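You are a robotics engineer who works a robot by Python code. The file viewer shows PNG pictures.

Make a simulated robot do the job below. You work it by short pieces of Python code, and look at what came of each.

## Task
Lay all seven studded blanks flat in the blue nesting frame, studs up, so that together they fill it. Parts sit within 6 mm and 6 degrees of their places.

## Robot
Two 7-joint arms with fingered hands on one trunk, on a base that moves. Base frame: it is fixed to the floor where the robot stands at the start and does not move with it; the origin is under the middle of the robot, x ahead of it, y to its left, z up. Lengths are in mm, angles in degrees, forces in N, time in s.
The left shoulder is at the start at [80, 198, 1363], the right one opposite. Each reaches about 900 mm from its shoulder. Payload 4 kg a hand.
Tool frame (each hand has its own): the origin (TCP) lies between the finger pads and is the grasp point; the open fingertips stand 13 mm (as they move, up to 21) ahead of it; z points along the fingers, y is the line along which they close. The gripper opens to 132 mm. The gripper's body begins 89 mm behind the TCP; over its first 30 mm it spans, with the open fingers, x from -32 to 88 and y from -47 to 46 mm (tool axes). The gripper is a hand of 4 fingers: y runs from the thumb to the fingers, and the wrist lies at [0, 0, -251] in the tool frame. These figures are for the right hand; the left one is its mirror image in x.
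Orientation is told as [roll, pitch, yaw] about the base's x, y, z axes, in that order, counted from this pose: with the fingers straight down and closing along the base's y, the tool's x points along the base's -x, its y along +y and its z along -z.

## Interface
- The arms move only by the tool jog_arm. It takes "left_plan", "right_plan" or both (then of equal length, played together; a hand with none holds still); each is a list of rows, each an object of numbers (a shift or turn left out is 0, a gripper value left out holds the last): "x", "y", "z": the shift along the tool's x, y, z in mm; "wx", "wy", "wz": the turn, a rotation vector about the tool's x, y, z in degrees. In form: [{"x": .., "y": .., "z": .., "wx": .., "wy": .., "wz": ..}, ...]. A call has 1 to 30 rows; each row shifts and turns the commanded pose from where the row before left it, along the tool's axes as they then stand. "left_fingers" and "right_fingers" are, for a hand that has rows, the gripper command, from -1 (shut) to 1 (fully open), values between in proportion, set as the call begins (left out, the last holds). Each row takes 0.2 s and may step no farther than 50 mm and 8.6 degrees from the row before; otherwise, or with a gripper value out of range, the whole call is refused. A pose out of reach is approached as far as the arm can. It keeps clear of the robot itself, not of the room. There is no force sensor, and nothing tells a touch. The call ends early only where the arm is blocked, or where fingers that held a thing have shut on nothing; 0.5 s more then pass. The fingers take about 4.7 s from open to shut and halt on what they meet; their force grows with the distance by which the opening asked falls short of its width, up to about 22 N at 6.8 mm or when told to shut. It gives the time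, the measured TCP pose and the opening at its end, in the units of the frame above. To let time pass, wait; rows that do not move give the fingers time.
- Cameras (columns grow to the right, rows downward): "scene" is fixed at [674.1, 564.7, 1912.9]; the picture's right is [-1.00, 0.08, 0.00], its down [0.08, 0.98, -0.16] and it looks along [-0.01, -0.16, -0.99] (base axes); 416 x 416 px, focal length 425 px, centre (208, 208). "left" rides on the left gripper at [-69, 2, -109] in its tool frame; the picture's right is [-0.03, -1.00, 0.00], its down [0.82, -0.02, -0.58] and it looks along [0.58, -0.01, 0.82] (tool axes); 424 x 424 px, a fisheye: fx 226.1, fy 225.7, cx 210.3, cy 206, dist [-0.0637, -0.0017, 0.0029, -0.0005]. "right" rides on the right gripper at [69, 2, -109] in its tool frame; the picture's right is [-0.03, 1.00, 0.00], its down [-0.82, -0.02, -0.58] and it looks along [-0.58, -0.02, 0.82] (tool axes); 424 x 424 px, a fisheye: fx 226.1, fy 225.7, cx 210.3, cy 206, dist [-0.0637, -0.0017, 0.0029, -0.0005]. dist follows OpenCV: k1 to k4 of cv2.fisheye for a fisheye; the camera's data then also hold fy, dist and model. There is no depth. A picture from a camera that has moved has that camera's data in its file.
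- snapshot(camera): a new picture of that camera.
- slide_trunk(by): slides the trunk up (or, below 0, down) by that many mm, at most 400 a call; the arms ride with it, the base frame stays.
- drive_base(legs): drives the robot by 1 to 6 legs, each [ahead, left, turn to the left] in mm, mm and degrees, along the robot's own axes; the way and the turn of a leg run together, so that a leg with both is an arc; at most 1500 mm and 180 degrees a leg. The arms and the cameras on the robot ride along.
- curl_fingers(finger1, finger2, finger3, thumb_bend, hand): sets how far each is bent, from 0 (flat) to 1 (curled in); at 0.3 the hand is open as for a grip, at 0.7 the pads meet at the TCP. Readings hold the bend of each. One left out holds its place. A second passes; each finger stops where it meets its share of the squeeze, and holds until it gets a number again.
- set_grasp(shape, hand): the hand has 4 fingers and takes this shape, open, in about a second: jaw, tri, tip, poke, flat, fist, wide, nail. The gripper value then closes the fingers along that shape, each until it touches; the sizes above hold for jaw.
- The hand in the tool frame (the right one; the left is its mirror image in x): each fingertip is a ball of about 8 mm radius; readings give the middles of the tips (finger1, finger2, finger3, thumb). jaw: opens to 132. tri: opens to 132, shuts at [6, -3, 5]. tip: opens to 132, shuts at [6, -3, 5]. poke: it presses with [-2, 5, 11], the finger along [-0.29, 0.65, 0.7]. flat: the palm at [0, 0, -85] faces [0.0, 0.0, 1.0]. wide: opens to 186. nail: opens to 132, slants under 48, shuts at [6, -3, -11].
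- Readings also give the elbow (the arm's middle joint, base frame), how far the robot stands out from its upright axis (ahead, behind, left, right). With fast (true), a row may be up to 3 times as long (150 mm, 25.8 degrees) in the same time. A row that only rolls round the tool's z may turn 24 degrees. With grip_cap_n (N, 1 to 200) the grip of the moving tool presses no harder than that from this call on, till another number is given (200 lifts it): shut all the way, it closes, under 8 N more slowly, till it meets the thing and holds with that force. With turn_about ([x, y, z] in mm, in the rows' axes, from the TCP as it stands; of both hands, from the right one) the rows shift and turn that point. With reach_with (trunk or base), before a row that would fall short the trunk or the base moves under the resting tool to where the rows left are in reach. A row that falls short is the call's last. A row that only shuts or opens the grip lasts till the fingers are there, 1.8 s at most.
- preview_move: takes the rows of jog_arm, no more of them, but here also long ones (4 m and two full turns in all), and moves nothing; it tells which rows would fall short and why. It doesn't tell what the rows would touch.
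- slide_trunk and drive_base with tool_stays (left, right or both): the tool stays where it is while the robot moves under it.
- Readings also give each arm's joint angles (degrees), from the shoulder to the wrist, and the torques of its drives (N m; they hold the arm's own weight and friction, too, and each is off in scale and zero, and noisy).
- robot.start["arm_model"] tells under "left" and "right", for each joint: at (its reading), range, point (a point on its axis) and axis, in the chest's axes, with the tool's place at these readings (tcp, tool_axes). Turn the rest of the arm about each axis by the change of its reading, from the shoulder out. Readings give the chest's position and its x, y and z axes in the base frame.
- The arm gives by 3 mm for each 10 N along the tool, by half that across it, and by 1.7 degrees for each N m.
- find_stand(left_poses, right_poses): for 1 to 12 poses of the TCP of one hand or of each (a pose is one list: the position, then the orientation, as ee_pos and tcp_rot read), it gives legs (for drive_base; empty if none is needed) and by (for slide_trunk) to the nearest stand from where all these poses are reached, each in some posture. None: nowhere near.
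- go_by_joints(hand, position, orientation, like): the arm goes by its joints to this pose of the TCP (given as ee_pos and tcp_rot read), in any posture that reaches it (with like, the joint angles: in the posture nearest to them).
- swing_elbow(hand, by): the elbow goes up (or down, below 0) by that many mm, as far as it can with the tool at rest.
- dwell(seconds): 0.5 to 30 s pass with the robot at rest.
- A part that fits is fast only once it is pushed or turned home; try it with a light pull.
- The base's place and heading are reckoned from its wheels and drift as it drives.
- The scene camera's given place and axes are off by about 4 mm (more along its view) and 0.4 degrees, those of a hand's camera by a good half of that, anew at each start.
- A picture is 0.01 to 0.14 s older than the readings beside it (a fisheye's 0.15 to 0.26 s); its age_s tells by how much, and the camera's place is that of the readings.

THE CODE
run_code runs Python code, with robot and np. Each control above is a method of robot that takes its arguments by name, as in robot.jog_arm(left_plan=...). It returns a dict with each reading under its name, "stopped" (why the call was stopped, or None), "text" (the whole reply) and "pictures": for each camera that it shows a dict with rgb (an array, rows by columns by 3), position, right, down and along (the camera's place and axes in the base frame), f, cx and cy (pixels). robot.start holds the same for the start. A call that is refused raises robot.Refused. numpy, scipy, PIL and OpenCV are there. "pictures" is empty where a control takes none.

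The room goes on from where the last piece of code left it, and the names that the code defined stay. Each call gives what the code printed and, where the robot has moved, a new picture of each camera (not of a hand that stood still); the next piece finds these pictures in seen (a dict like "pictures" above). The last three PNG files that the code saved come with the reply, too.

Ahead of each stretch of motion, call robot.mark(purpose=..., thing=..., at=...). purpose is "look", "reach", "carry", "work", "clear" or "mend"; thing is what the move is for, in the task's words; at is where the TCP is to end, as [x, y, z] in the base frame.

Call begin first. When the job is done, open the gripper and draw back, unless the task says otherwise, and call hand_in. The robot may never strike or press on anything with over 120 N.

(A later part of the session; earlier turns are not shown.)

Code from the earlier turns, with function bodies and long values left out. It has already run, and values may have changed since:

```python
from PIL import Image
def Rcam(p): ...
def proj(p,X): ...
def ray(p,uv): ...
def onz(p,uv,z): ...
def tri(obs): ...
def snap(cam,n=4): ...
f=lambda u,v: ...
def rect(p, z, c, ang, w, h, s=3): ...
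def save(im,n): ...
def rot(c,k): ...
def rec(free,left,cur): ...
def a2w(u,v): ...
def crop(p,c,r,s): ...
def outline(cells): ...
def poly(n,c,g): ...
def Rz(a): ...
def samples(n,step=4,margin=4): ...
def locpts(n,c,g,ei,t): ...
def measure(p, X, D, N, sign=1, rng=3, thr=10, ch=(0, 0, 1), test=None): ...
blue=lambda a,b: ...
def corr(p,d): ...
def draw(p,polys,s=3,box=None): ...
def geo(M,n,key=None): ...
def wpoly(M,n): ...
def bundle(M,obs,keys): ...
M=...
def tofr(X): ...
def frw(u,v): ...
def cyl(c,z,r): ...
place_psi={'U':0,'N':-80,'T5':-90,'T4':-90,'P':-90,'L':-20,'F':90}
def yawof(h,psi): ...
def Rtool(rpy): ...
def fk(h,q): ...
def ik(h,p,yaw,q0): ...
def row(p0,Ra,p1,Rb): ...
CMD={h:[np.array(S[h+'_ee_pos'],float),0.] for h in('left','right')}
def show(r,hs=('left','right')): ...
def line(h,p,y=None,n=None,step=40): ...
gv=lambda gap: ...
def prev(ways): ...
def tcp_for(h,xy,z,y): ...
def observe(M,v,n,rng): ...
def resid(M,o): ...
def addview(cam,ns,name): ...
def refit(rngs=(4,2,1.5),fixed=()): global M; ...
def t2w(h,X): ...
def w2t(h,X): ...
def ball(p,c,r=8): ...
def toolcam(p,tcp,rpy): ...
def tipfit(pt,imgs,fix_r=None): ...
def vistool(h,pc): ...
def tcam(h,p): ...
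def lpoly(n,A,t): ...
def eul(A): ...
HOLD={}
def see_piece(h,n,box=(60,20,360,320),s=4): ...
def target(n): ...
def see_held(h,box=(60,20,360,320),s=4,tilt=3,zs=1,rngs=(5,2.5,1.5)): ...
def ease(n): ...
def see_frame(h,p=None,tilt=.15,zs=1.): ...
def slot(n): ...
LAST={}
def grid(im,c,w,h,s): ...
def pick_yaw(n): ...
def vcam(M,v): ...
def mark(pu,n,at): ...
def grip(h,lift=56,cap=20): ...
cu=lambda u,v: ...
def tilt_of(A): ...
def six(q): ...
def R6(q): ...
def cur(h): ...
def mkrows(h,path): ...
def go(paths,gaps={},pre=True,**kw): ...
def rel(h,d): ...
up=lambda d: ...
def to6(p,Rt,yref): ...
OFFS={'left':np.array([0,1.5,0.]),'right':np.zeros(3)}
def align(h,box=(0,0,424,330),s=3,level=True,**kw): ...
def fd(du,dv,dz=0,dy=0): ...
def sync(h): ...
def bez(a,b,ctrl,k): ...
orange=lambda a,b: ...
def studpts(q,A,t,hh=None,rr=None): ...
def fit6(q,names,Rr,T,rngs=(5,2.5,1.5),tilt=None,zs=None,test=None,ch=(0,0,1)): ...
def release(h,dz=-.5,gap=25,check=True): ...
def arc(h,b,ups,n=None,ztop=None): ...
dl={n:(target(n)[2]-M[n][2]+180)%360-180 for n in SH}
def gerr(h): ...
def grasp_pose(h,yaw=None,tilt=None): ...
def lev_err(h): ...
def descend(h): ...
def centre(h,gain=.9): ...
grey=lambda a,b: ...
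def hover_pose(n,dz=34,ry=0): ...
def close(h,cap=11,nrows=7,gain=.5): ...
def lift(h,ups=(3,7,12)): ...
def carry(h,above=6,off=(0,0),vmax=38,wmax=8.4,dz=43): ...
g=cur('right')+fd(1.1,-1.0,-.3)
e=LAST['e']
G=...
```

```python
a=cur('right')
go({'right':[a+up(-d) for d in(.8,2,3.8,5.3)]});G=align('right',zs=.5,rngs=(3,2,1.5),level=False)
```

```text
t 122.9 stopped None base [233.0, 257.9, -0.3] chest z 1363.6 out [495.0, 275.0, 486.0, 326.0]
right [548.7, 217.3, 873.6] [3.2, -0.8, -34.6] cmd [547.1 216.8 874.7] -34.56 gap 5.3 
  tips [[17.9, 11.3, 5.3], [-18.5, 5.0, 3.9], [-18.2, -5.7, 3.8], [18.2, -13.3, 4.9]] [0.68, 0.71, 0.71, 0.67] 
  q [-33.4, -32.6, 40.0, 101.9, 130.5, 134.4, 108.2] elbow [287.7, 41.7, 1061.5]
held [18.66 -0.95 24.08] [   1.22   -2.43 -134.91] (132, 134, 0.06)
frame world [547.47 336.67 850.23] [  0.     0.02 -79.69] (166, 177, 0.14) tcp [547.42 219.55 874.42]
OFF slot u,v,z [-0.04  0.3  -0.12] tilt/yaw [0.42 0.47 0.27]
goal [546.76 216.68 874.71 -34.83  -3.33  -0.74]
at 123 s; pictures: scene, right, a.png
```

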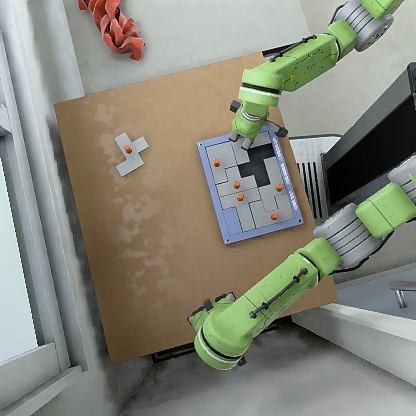

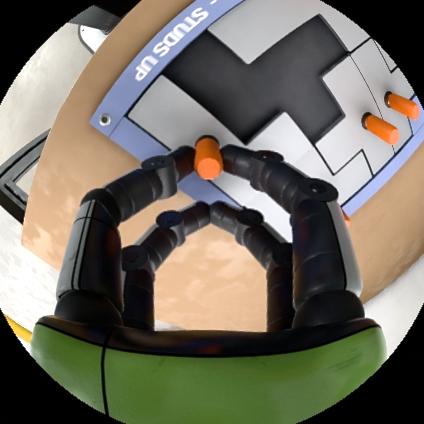

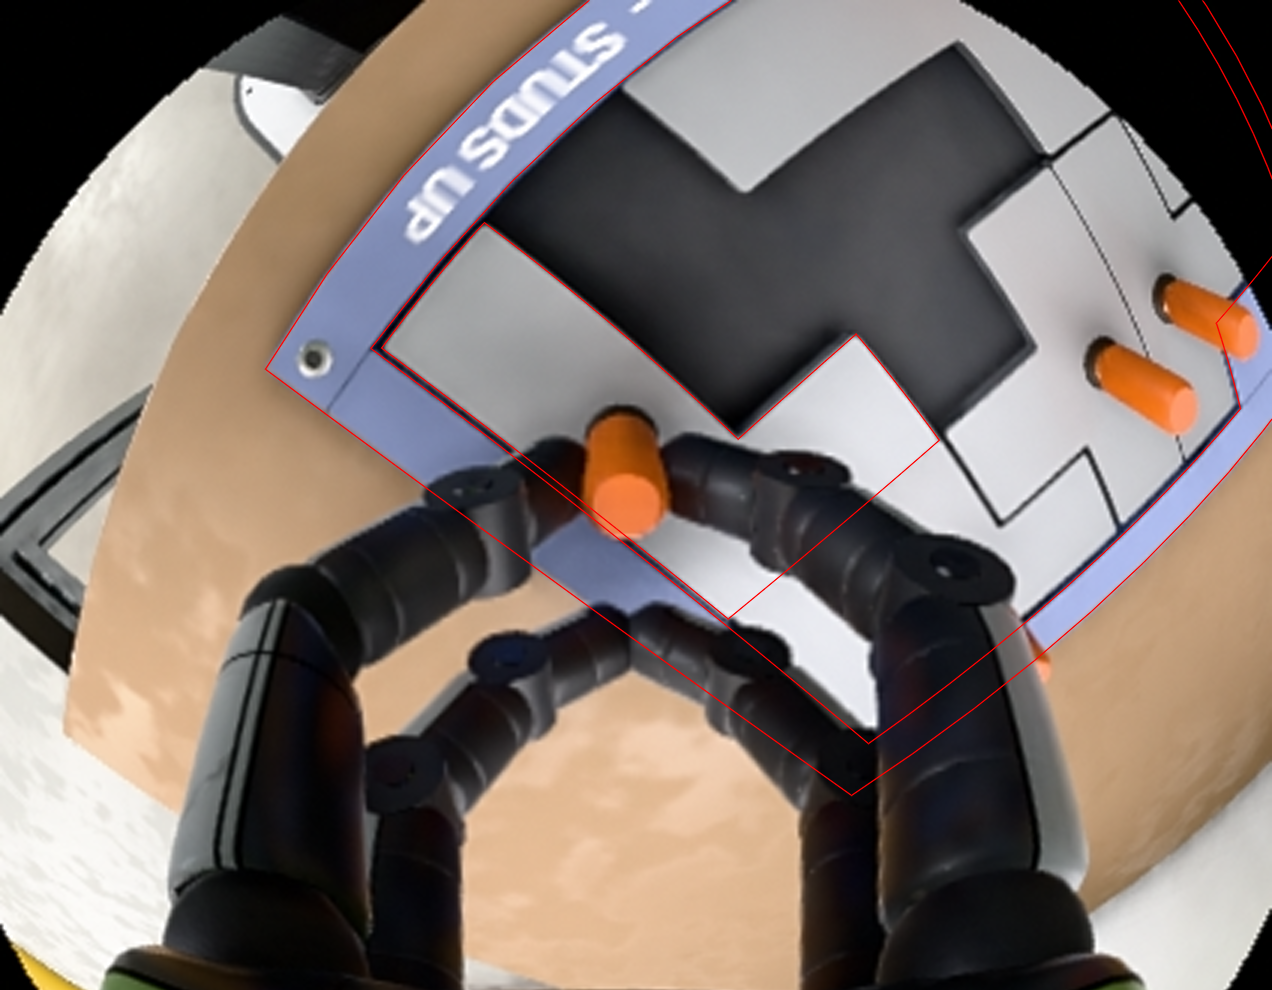

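```python
a=cur('right');go({'right':[a+fd(.8,0,-.6,-.15),a+fd(.8,0,-1.6,-.15)]})
release('right',dz=0);save(np.array(Image.open('a.png')),'b.png')
assert np.abs(LAST['ang'][:2]).max()<1.8
place_psi['F']=135
b=hover_pose('F');mark('reach','F',b-up(34));print(b,'wrist',tofr(b[:3]+R6(b)@[0,0,-251]))
go({'right':arc('right',b,[9,24,40],ztop=924)});A,t=see_piece('right','F');print(lev_err('right'))
```

```text
t 123.5 stopped None base [233.0, 257.9, -0.3] chest z 1363.6 out [495.0, 275.0, 486.0, 326.0]
right [549.4, 216.7, 873.5] [3.2, -0.8, -34.6] cmd [547.2 216.1 873.1] -34.71 gap 5.3 
  tips [[17.9, 11.3, 5.3], [-18.5, 5.0, 3.9], [-18.2, -5.7, 3.8], [18.2, -13.3, 4.9]] [0.68, 0.71, 0.71, 0.67] 
  q [-33.3, -32.6, 39.8, 101.9, 130.7, 134.2, 108.3] elbow [287.7, 41.7, 1061.5]
t 125.3 stopped None base [233.0, 257.9, -0.3] chest z 1363.6 out [495.0, 275.0, 486.0, 326.0]
right [549.3, 216.4, 873.1] [3.2, -0.8, -34.6] cmd [547.2 216.1 873.1] -34.71 gap 24.7 
  tips [[18.0, 21.4, 5.0], [-17.7, 20.1, 5.3], [-18.3, -19.8, 5.1], [17.6, -20.0, 5.1]] [0.62, 0.63, 0.63, 0.63] 
  q [-33.2, -32.6, 39.7, 102.0, 130.8, 134.1, 108.3] elbow [284.3, 40.8, 1060.3]
held [18.92 -0.86 23.74] [   1.32   -3.57 -135.05] (146, 147, 0.06)
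frame world [545.45 334.4  851.14] [ -0.03   0.04 -79.54] (191, 209, 0.12) tcp [545.61 216.16 873.34]
OFF slot u,v,z [ 0.73 -0.14 -1.72] tilt/yaw [-0.79  0.47  0.05]
goal [547.24 216.79 873.11 -34.75  -3.33  -0.74]
[867.41032051 217.89350897 901.06532398 -18.44137272   0.
   0.        ] wrist [168.85454022 295.46432562]
t 128.4 stopped None base [233.0, 257.9, -0.3] chest z 1366.5 out [692.0, 275.0, 486.0, 280.0]
right [869.4, 217.7, 901.9] [-0.3, 0.3, -18.8] cmd [867.4 217.9 901.1] -18.44 gap 24.7 
  tips [[18.0, 21.4, 5.0], [-17.7, 20.1, 5.3], [-18.3, -19.8, 5.1], [17.6, -20.0, 5.1]] [0.62, 0.63, 0.63, 0.63] 
  q [-15.8, 40.4, 16.0, 36.7, 142.1, 114.3, 87.0] elbow [572.0, 133.7, 1175.6]
blank in tool [17.56  1.4  60.83] [  0.45  -0.   -44.6 ] (171, 173, 0.09) world [850.53 224.97 841.39] [  0.1    0.04 -63.44] tcp [867.04 218.1  902.14]
[-0.13254565  1.29134762 36.82717671]
at 128 s; pictures: scene, right, b.png, a.png
```

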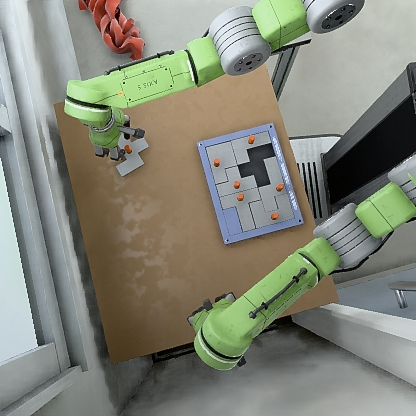

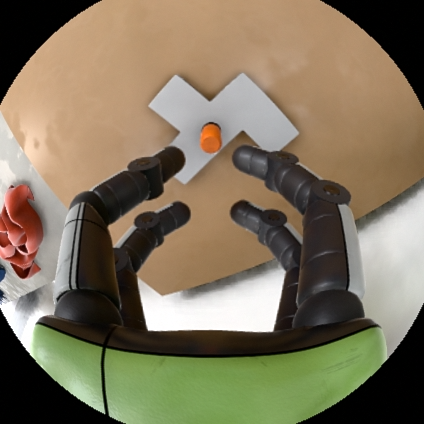

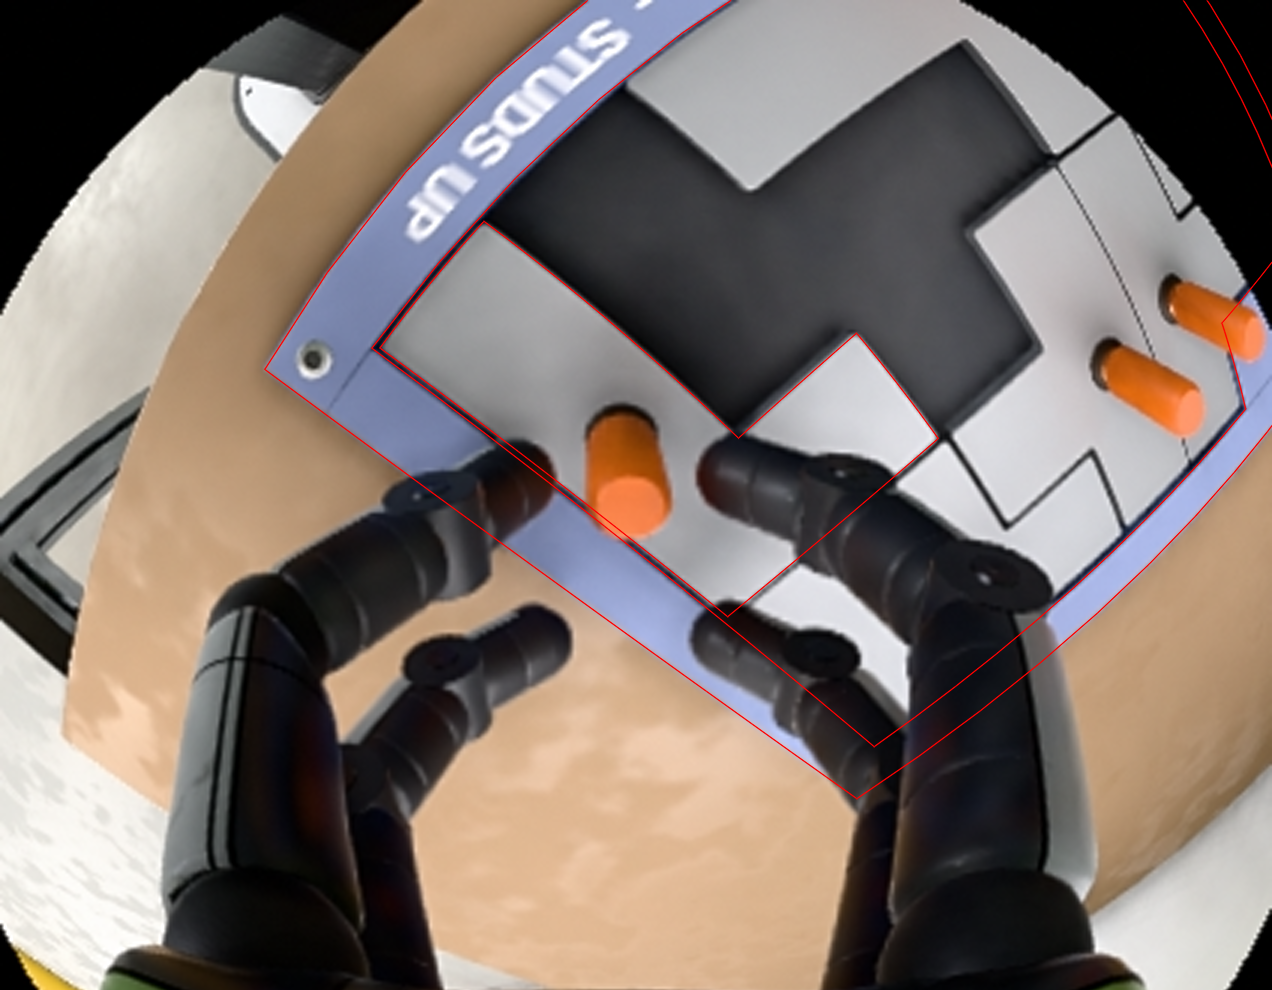

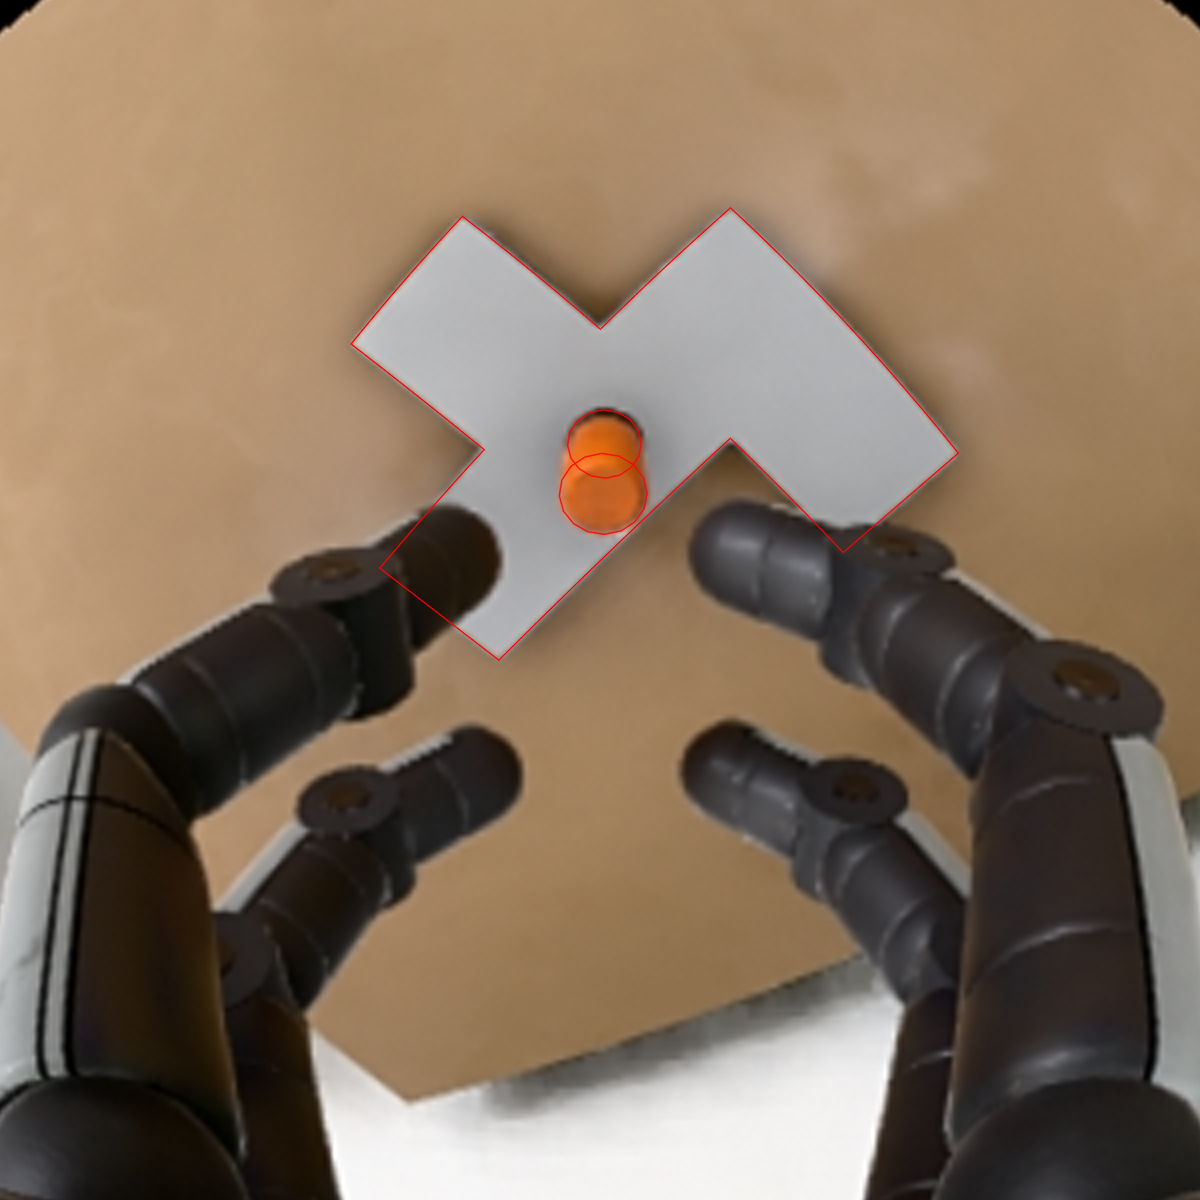

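```python
HOLE_P=LAST['p']
e=descend('right')
if abs(e[0])<1.0:
    e=close('right',cap=11)
```

```text
t 129.6 stopped None base [233.1, 257.9, -0.3] chest z 1366.5 out [689.0, 275.0, 486.0, 280.0]
right [870.4, 220.0, 863.9] [-0.2, 0.0, -18.8] cmd [867.9 219.1 864.2] -18.44 gap 24.7 
  tips [[18.0, 21.4, 5.0], [-17.7, 20.1, 5.3], [-18.3, -19.8, 5.1], [17.6, -20.0, 5.1]] [0.62, 0.63, 0.63, 0.63] 
  q [-16.0, 44.9, 8.1, 33.0, 147.3, 103.9, 92.4] elbow [578.5, 137.5, 1172.5]
blank in tool [19.11 -1.73 20.89] [  0.16   0.11 -44.5 ] (130, 131, 0.1) world [850.71 225.34 843.32] [  0.04   0.07 -63.39] tcp [869.38 220.83 864.19]
err [ 1.32 -1.8  -3.11]
at 130 s; pictures: scene, right, a.png
```

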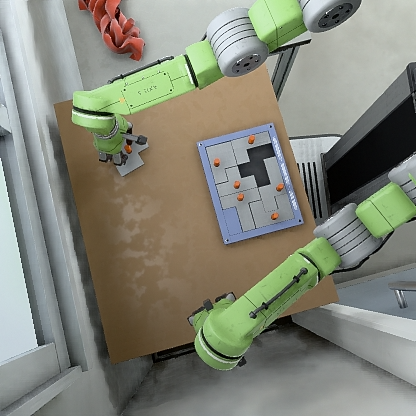

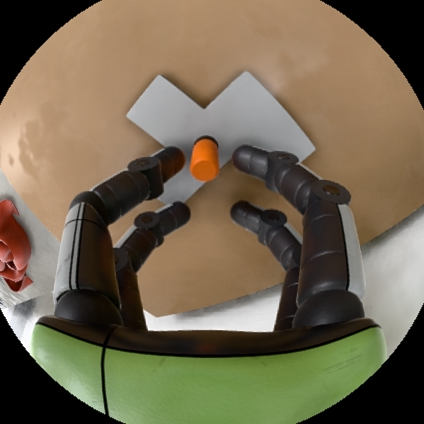

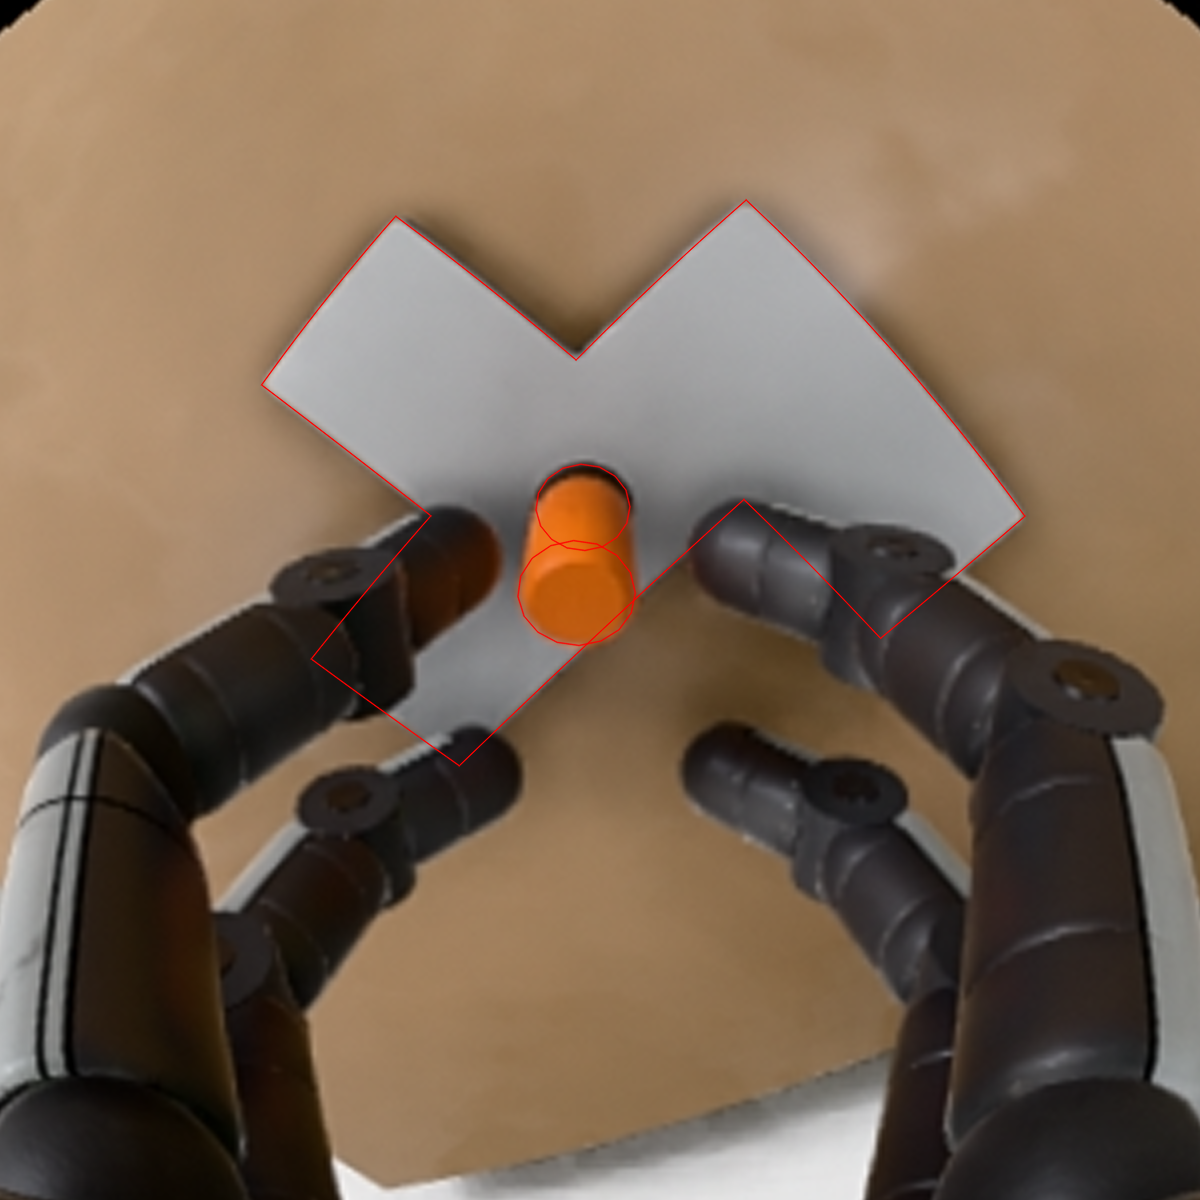

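```python
e=centre('right',.8)
if abs(e[0])<1.2:
    e=close('right',cap=11,gain=.2)
    if abs(e[0])<1.1:e2=lift('right')
```

```text
t 131.0 stopped None base [233.1, 257.9, -0.3] chest z 1365.4 out [687.0, 275.0, 486.0, 280.0]
right [867.9, 216.4, 866.9] [-0.2, -0.1, -18.2] cmd [866.5 218.  866.1] -18.44 gap 24.7 
  tips [[18.0, 21.4, 5.0], [-17.7, 20.1, 5.3], [-18.3, -19.8, 5.1], [17.6, -20.0, 5.1]] [0.62, 0.63, 0.63, 0.63] 
  q [-15.8, 43.0, 9.9, 34.5, 146.4, 105.7, 90.8] elbow [575.7, 130.1, 1171.6]
blank in tool [18.17  0.59 22.86] [  0.19   0.15 -45.  ] (123, 124, 0.11) world [849.14 223.18 844.15] [  0.03   0.07 -63.39] tcp [866.24 216.94 866.99]
err [ 0.38  0.51 -1.14]
t 134.1 stopped None base [233.1, 257.9, -0.3] chest z 1365.4 out [687.0, 275.0, 486.0, 280.0]
right [868.4, 216.5, 866.7] [-0.2, 0.0, -18.2] cmd [866.5 218.3 866.1] -18.44 gap 4.3 
  tips [[17.8, 13.6, 4.8], [-18.0, 5.7, 3.9], [-18.0, -5.9, 3.9], [17.8, -10.6, 4.5]] [0.66, 0.71, 0.71, 0.68] 
  q [-15.8, 43.3, 9.6, 34.3, 146.5, 105.5, 90.9] elbow [574.7, 136.1, 1169.3]
blank in tool [18.6   1.66 23.79] [  0.17   0.1  -44.91] (129, 136, 0.08) world [849.72 224.12 843.15] [  0.    -0.06 -63.35] tcp [866.88 216.76 866.95]
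err [ 0.82  1.59 -0.21]
t 135.2 stopped None base [233.0, 257.9, -0.3] chest z 1365.4 out [688.0, 275.0, 486.0, 280.0]
right [868.3, 216.9, 879.7] [-0.2, -0.1, -18.2] cmd [866.5 218.3 878.1] -18.44 gap 3.3 
  tips [[17.8, 13.6, 4.8], [-17.7, 5.2, 3.8], [-17.5, -4.4, 3.9], [18.1, -10.2, 4.9]] [0.66, 0.71, 0.71, 0.69] 
  q [-15.9, 41.7, 12.1, 35.8, 144.9, 108.8, 89.4] elbow [573.4, 131.9, 1170.1]
held [18.04  1.74 24.03] [  1.56  -1.91 -44.97] (129, 134, 0.13)
droop [ 0.24 -2.45] err [1.06 1.82 0.04]
at 135 s; pictures: scene, right, a.png
```

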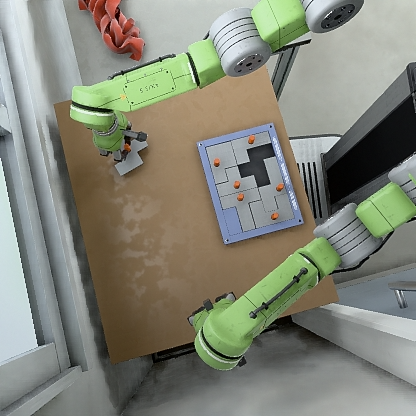

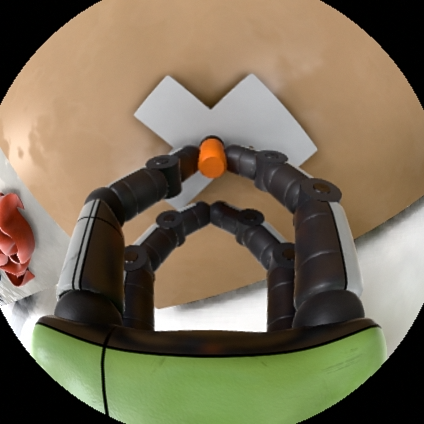

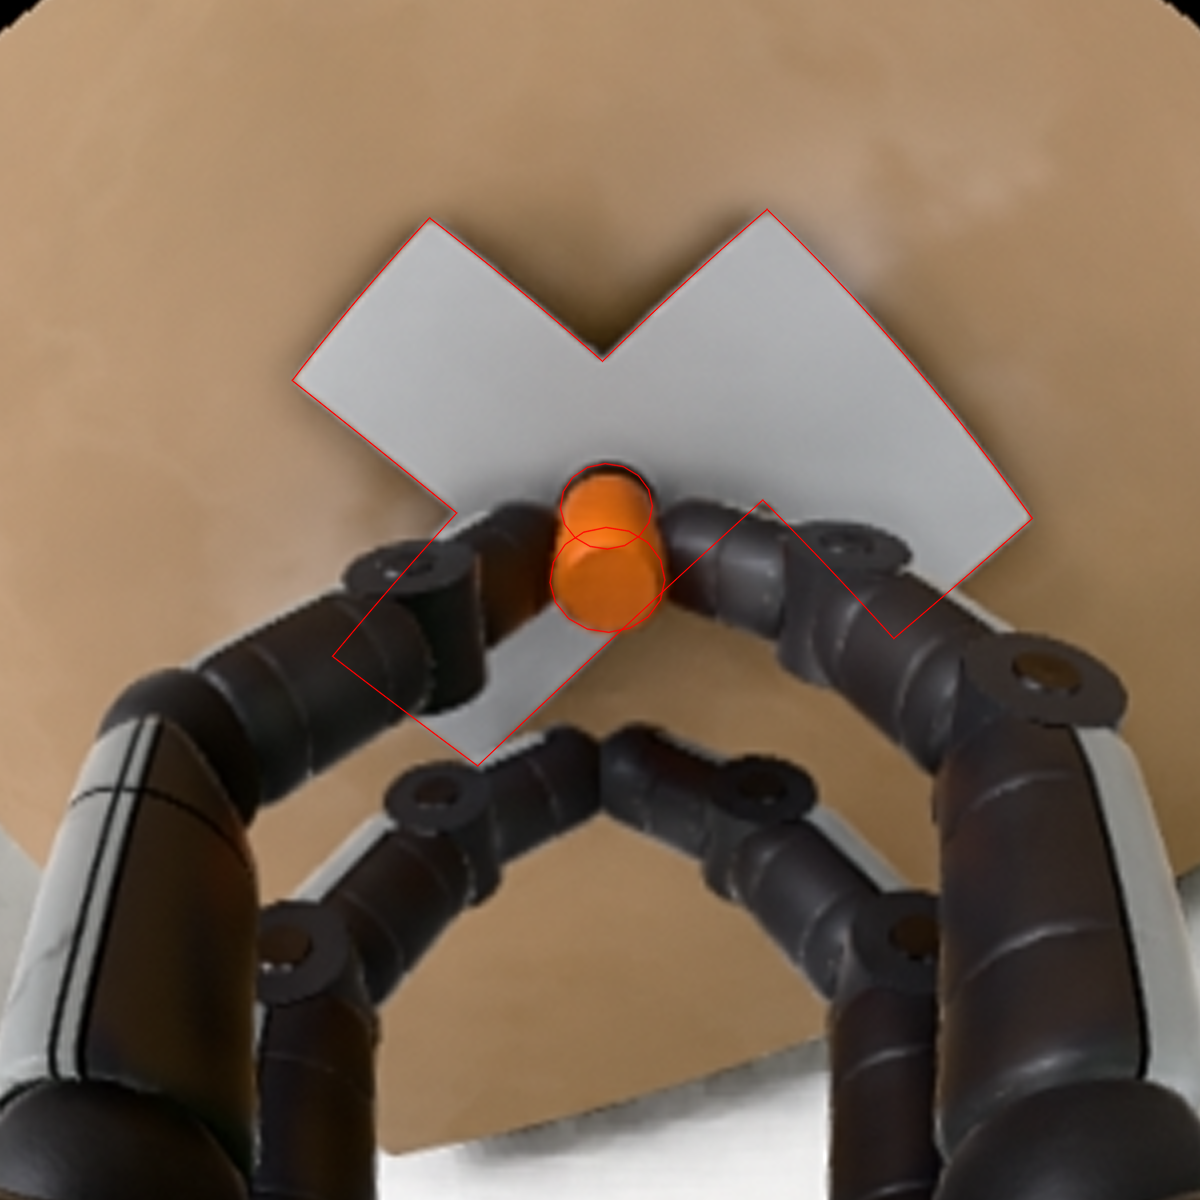

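```python
h='right';a=cur(h);n,A,t=HOLD[h]
b=a.copy();b[3]+=88;b[4:]=[-.2,2.4];b[:3]=np.array([745,246,M['zp'][0]+26])-R6(b)@t
go({h:[a+(b-a)*s for s in ease(14)]});see_held(h,tilt=5,zs=.5,rngs=(3,2.5,1.5,1.5));e3=lev_err(h);print(tilt_of(HOLD[h][1]),e3)
if abs(e3[0])<1.4:
    dl['F']-=88
    n,A,t=HOLD[h];T=target(n);Rt=Rz(T[2])@A.T
    b=to6(np.r_[T[:2],M['zf'][0]+8]-Rt@t,Rt,CMD[h][1]+dl[n])+fd(-.3,.6);a=cur(h);dz=41
    path=[a+(b+up(dz)-a)*s for s in ease(13)]
    for i,q in enumerate(path):q[2]=a[2]+(b[2]+dz-a[2])*np.sin(min(1,(i+1)/4)*np.pi/2)
    path[-2]-=up(1.5);path[-1]-=up(6);path+=[b+up((dz-6)*s) for s in(.66,.3,.08,0,0)]
    go({h:path});G=align(h,zs=.5,rngs=(3,2,1.5))
```

```text
t 138.5 stopped None base [233.0, 257.9, -0.3] chest z 1365.4 out [580.0, 275.0, 487.0, 287.0]
right [754.6, 261.6, 893.1] [0.2, 2.8, 69.5] cmd [753.4 263.2 892.3] 69.56 gap 3.4 
  tips [[17.8, 13.6, 4.8], [-17.7, 5.2, 3.8], [-17.5, -4.4, 3.9], [18.1, -10.2, 4.9]] [0.66, 0.71, 0.71, 0.69] 
  q [-25.5, 9.5, 44.3, 46.0, 133.0, 127.2, 0.6] elbow [481.4, 140.4, 1129.4]
held [17.82  2.1  24.  ] [  2.02  -2.54 -44.93] (114, 122, 0.14)
[ 0.36535077 -3.2287518 ] [ 1.08677954  2.22408937 -0.02046972]
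t 142.2 stopped None base [233.0, 257.9, -0.3] chest z 1365.4 out [495.0, 275.0, 486.0, 369.0]
right [505.9, 307.1, 881.9] [0.5, 3.4, 145.1] cmd [505.6 307.8 881.8] 145.27 gap 3.4 
  tips [[17.8, 13.6, 4.8], [-17.7, 5.2, 3.8], [-17.5, -4.4, 3.9], [18.1, -10.2, 4.9]] [0.66, 0.71, 0.71, 0.69] 
  q [-54.9, -38.9, 68.1, 72.7, 130.7, 128.2, -46.7] elbow [318.8, 67.1, 1106.1]
held [17.77  2.09 24.21] [  1.47  -2.04 -45.09] (126, 139, 0.15)
frame world [550.28 336.   851.21] [  0.1   -0.02 -79.55] (346, 350, 0.13) tcp [509.34 307.76 882.81]
OFF slot u,v,z [1.58 0.47 8.55] tilt/yaw [ 0.35 -0.74 -0.26]
goal [505.03 308.98 882.03 145.52  -0.09   2.46]
at 142 s; pictures: scene, right, a.png
```

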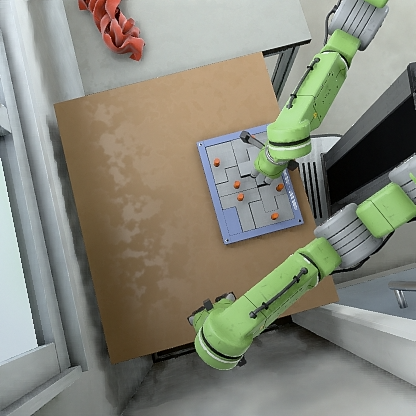

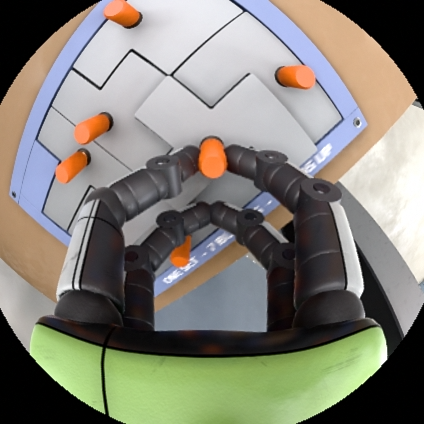

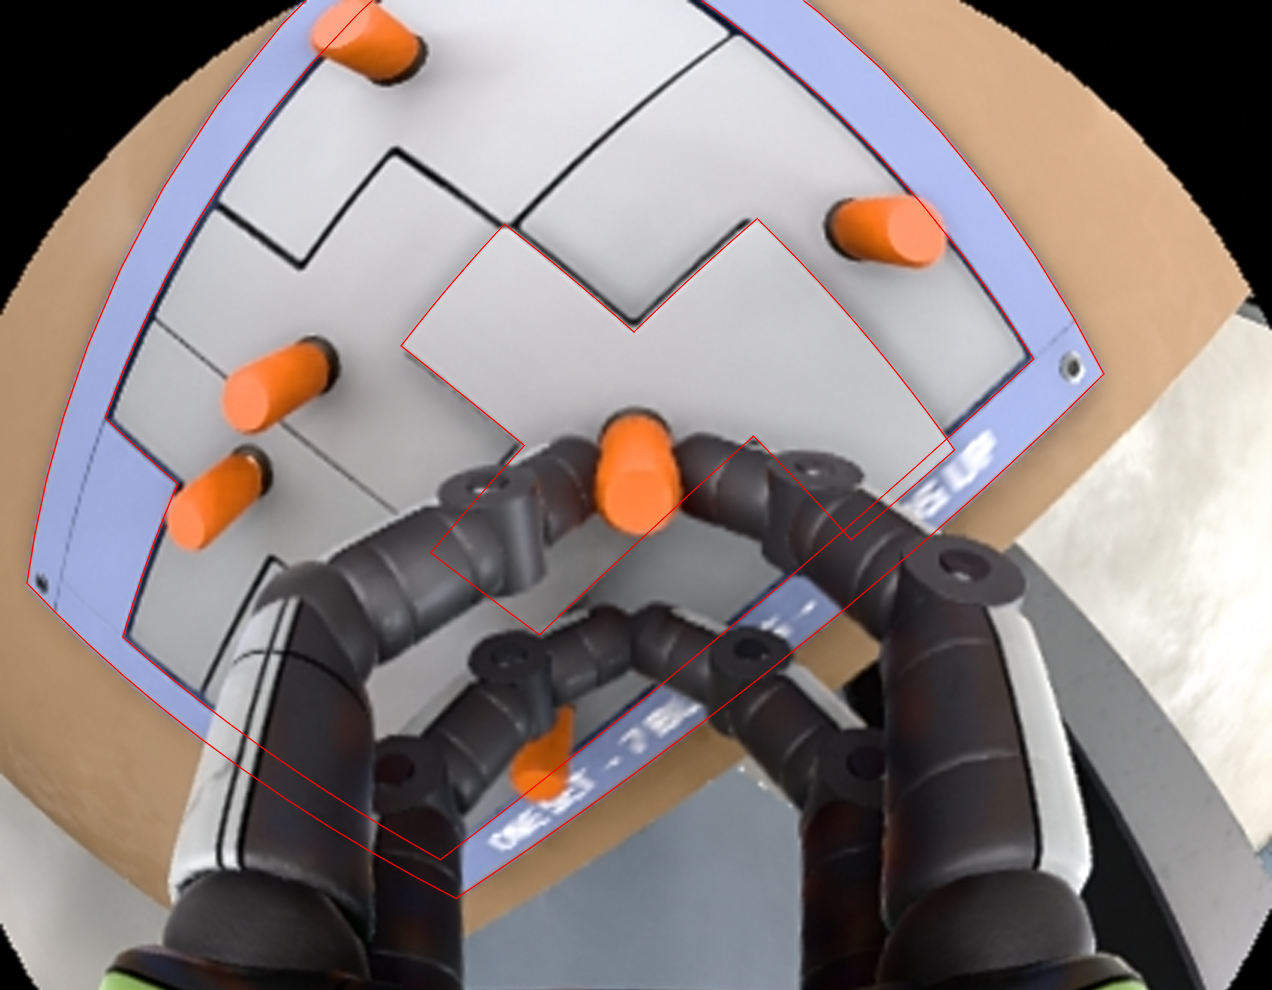

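```python
g=cur('right')+fd(-1.4,-.6,-3.3,.15)
go({'right':[g,g,g]});G=align('right',zs=.3,tilt=1,rngs=(2.5,1.5,1.5),level=False,box=(90,30,370,250),s=5)
```

```text
t 142.9 stopped None base [233.0, 257.9, -0.3] chest z 1365.4 out [495.0, 275.0, 486.0, 368.0]
right [504.4, 309.6, 878.0] [0.6, 3.3, 145.1] cmd [504.8 309.1 878.5] 145.42 gap 3.2 
  tips [[17.8, 13.6, 4.8], [-17.7, 5.2, 3.8], [-17.5, -4.4, 3.9], [17.7, -10.4, 5.4]] [0.67, 0.71, 0.71, 0.69] 
  q [-55.3, -38.4, 67.4, 72.5, 131.1, 127.6, -46.0] elbow [319.3, 67.6, 1105.1]
held [17.67  2.12 24.31] [  1.61  -2.03 -45.13] (122, 139, 0.15)
frame world [548.25 335.34 851.14] [  0.04   0.05 -79.73] (338, 343, 0.14) tcp [506.65 308.7  878.39]
OFF slot u,v,z [-0.01  0.12  4.12] tilt/yaw [ 0.38 -0.88 -0.29]
goal [504.62 309.02 878.46 145.7   -0.36   3.23]
at 143 s; pictures: scene, right, a.png
```

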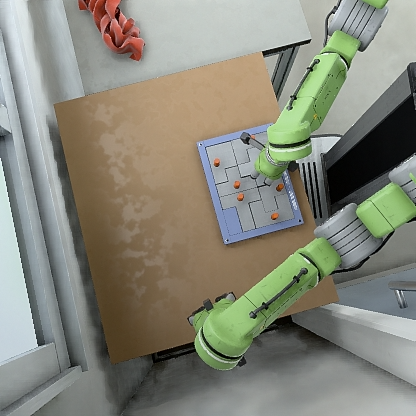

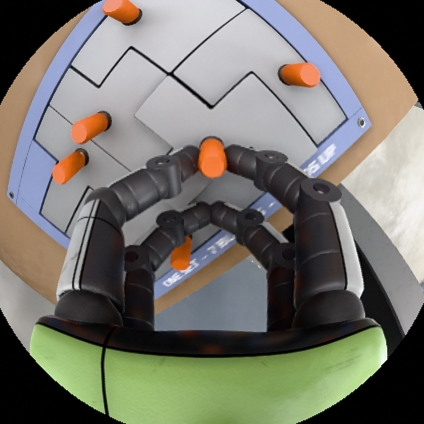

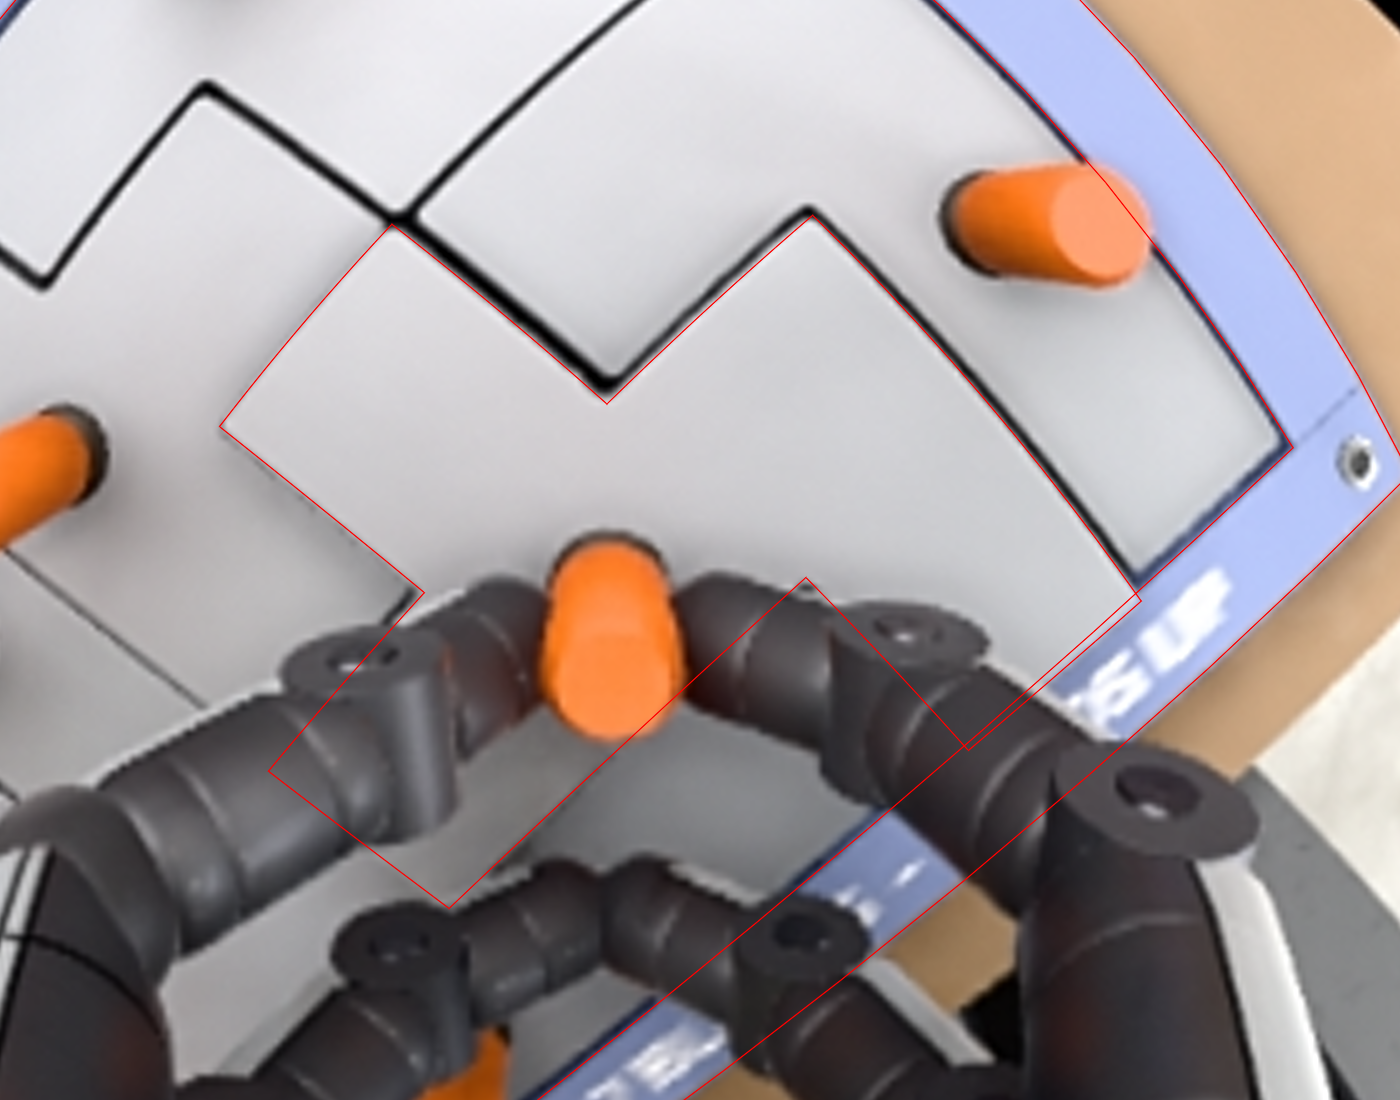

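```python
a=cur('right')+fd(0,-.25)
go({'right':[a+up(-d) for d in(1.5,3.6,5.4)]});G=align('right',zs=.5,tilt=3,rngs=(2.5,1.5,1.5),level=False,box=(90,30,370,250),s=5)
```

```text
t 143.8 stopped None base [233.0, 257.9, -0.3] chest z 1365.4 out [495.0, 275.0, 486.0, 367.0]
right [505.6, 308.5, 874.3] [0.7, 3.4, 145.2] cmd [504.6 309.1 873.1] 145.42 gap 3.2 
  tips [[17.8, 13.6, 4.8], [-17.7, 5.2, 3.8], [-17.5, -4.4, 3.9], [17.7, -10.4, 5.4]] [0.67, 0.71, 0.71, 0.69] 
  q [-55.1, -38.0, 66.5, 72.4, 131.7, 126.7, -45.5] elbow [318.7, 67.0, 1099.9]
held [17.65  1.99 24.31] [  1.95  -1.82 -44.95] (138, 145, 0.15)
frame world [550.18 335.23 849.15] [  0.02   0.01 -79.66] (336, 347, 0.12) tcp [508.95 308.44 873.36]
OFF slot u,v,z [0.04 0.48 1.03] tilt/yaw [-0.03 -1.03 -0.1 ]
goal [504.05 309.   873.06 145.52  -0.36   3.23]
at 144 s; pictures: scene, right, a.png
```

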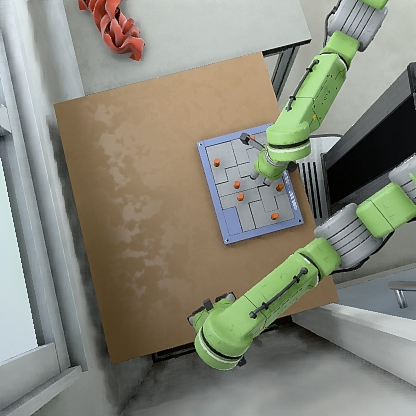

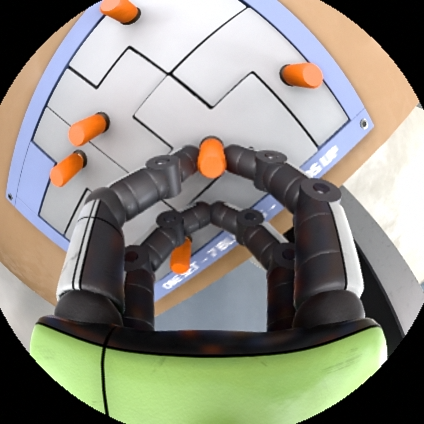

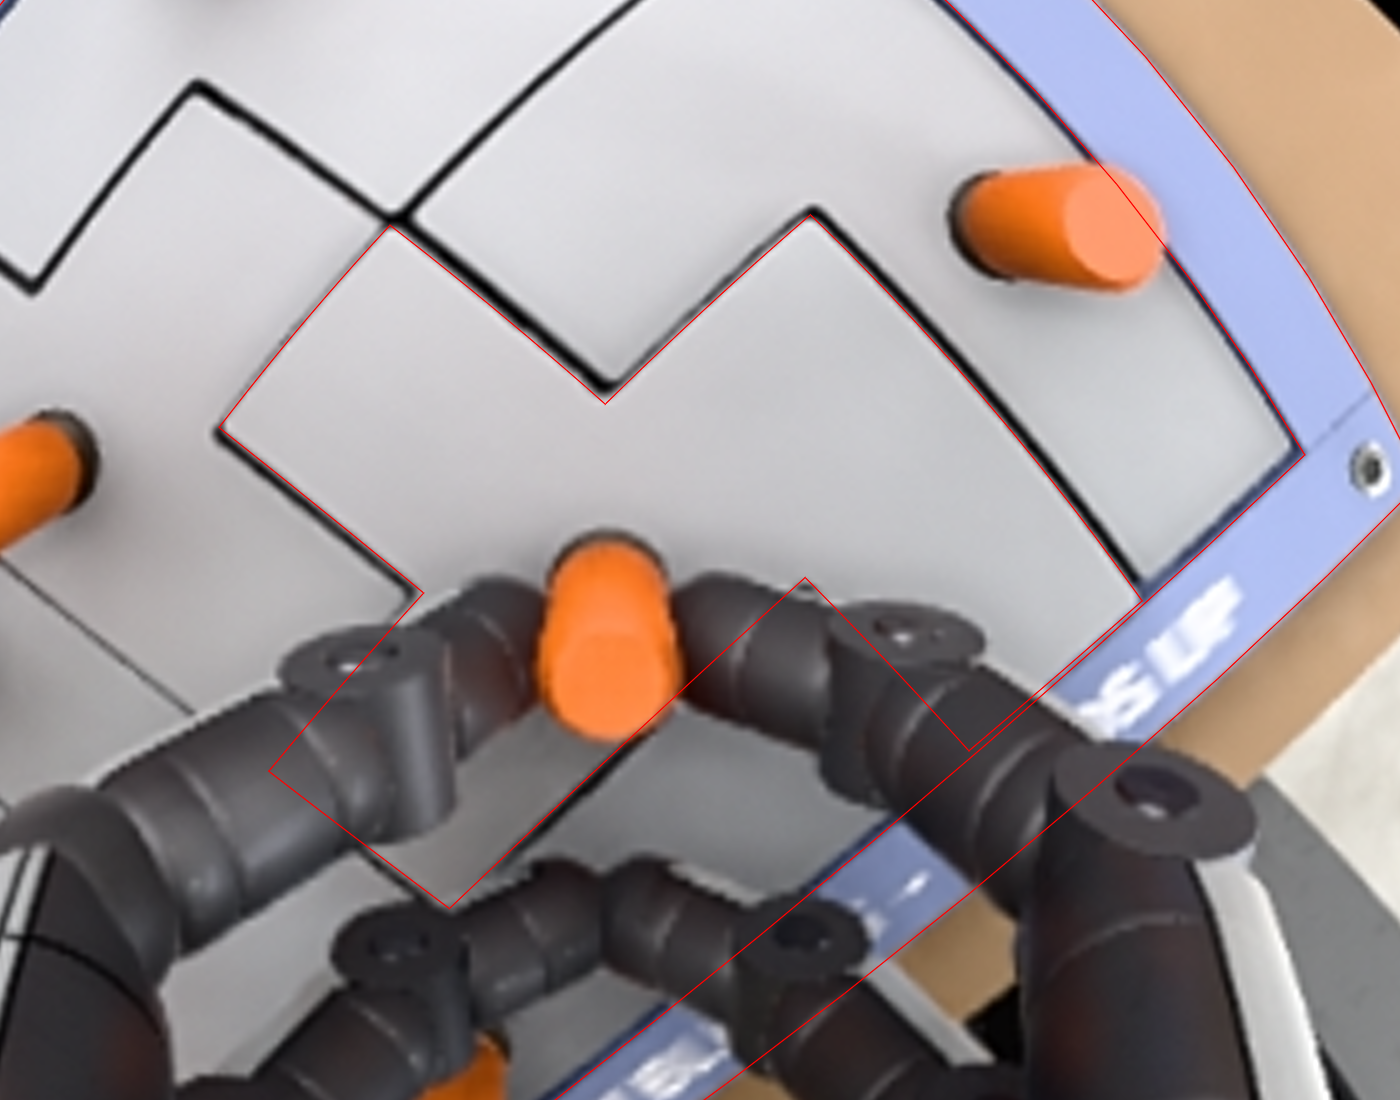

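```python
a=cur('right')+fd(0,-.3)
go({'right':[a+up(-1.2),a+up(-2)]});G=align('right',zs=.5,tilt=3,rngs=(2.5,1.5,1.5),level=False,box=(90,30,370,250),s=5)
save(np.array(Image.open('a.png')),'b.png')
if LAST['e'][2]<0.2 and np.abs(LAST['ang'][:2]).max()<1.6: release('right',dz=0)
```

```text
t 144.4 stopped None base [233.0, 257.9, -0.3] chest z 1365.4 out [495.0, 275.0, 486.0, 367.0]
right [504.9, 308.1, 872.1] [0.6, 3.4, 145.2] cmd [504.3 309.  871.1] 145.42 gap 3.2 
  tips [[17.8, 13.6, 4.8], [-17.7, 5.2, 3.8], [-17.5, -4.4, 3.9], [17.7, -10.4, 5.4]] [0.67, 0.71, 0.71, 0.69] 
  q [-55.1, -37.9, 66.2, 72.5, 131.9, 126.3, -45.2] elbow [316.0, 64.0, 1100.7]
held [17.56  2.05 24.23] [  1.9   -1.91 -44.99] (136, 145, 0.15)
frame world [549.51 335.95 851.86] [  0.06   0.1  -79.67] (340, 345, 0.13) tcp [508.39 308.9  873.46]
OFF slot u,v,z [ 0.25  0.49 -1.44] tilt/yaw [ 0.12 -0.9  -0.17]
goal [503.69 309.13 871.06 145.59  -0.36   3.23]
t 146.6 stopped None base [233.0, 257.9, -0.3] chest z 1365.4 out [495.0, 275.0, 486.0, 367.0]
right [504.8, 308.0, 871.6] [0.6, 3.5, 145.2] cmd [504.3 309.  871.1] 145.42 gap 25.5 
  tips [[17.6, 20.9, 4.9], [-18.2, 20.2, 4.3], [-17.7, -20.9, 6.4], [17.9, -20.3, 4.0]] [0.62, 0.63, 0.62, 0.62] 
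  q [-55.2, -37.8, 66.1, 72.4, 131.9, 126.2, -45.2] elbow [316.0, 64.0, 1100.7]
held [17.66  1.75 23.76] [  1.44  -2.16 -44.94] (131, 138, 0.13)
frame world [549.67 335.98 852.37] [  0.06   0.11 -79.64] (345, 350, 0.14) tcp [508.36 308.79 872.97]
OFF slot u,v,z [ 0.21  0.54 -1.94] tilt/yaw [ 0.61 -0.76 -0.12]
goal [503.66 309.09 871.06 145.53  -0.36   3.23]
at 147 s; pictures: scene, right, b.png, a.png
```

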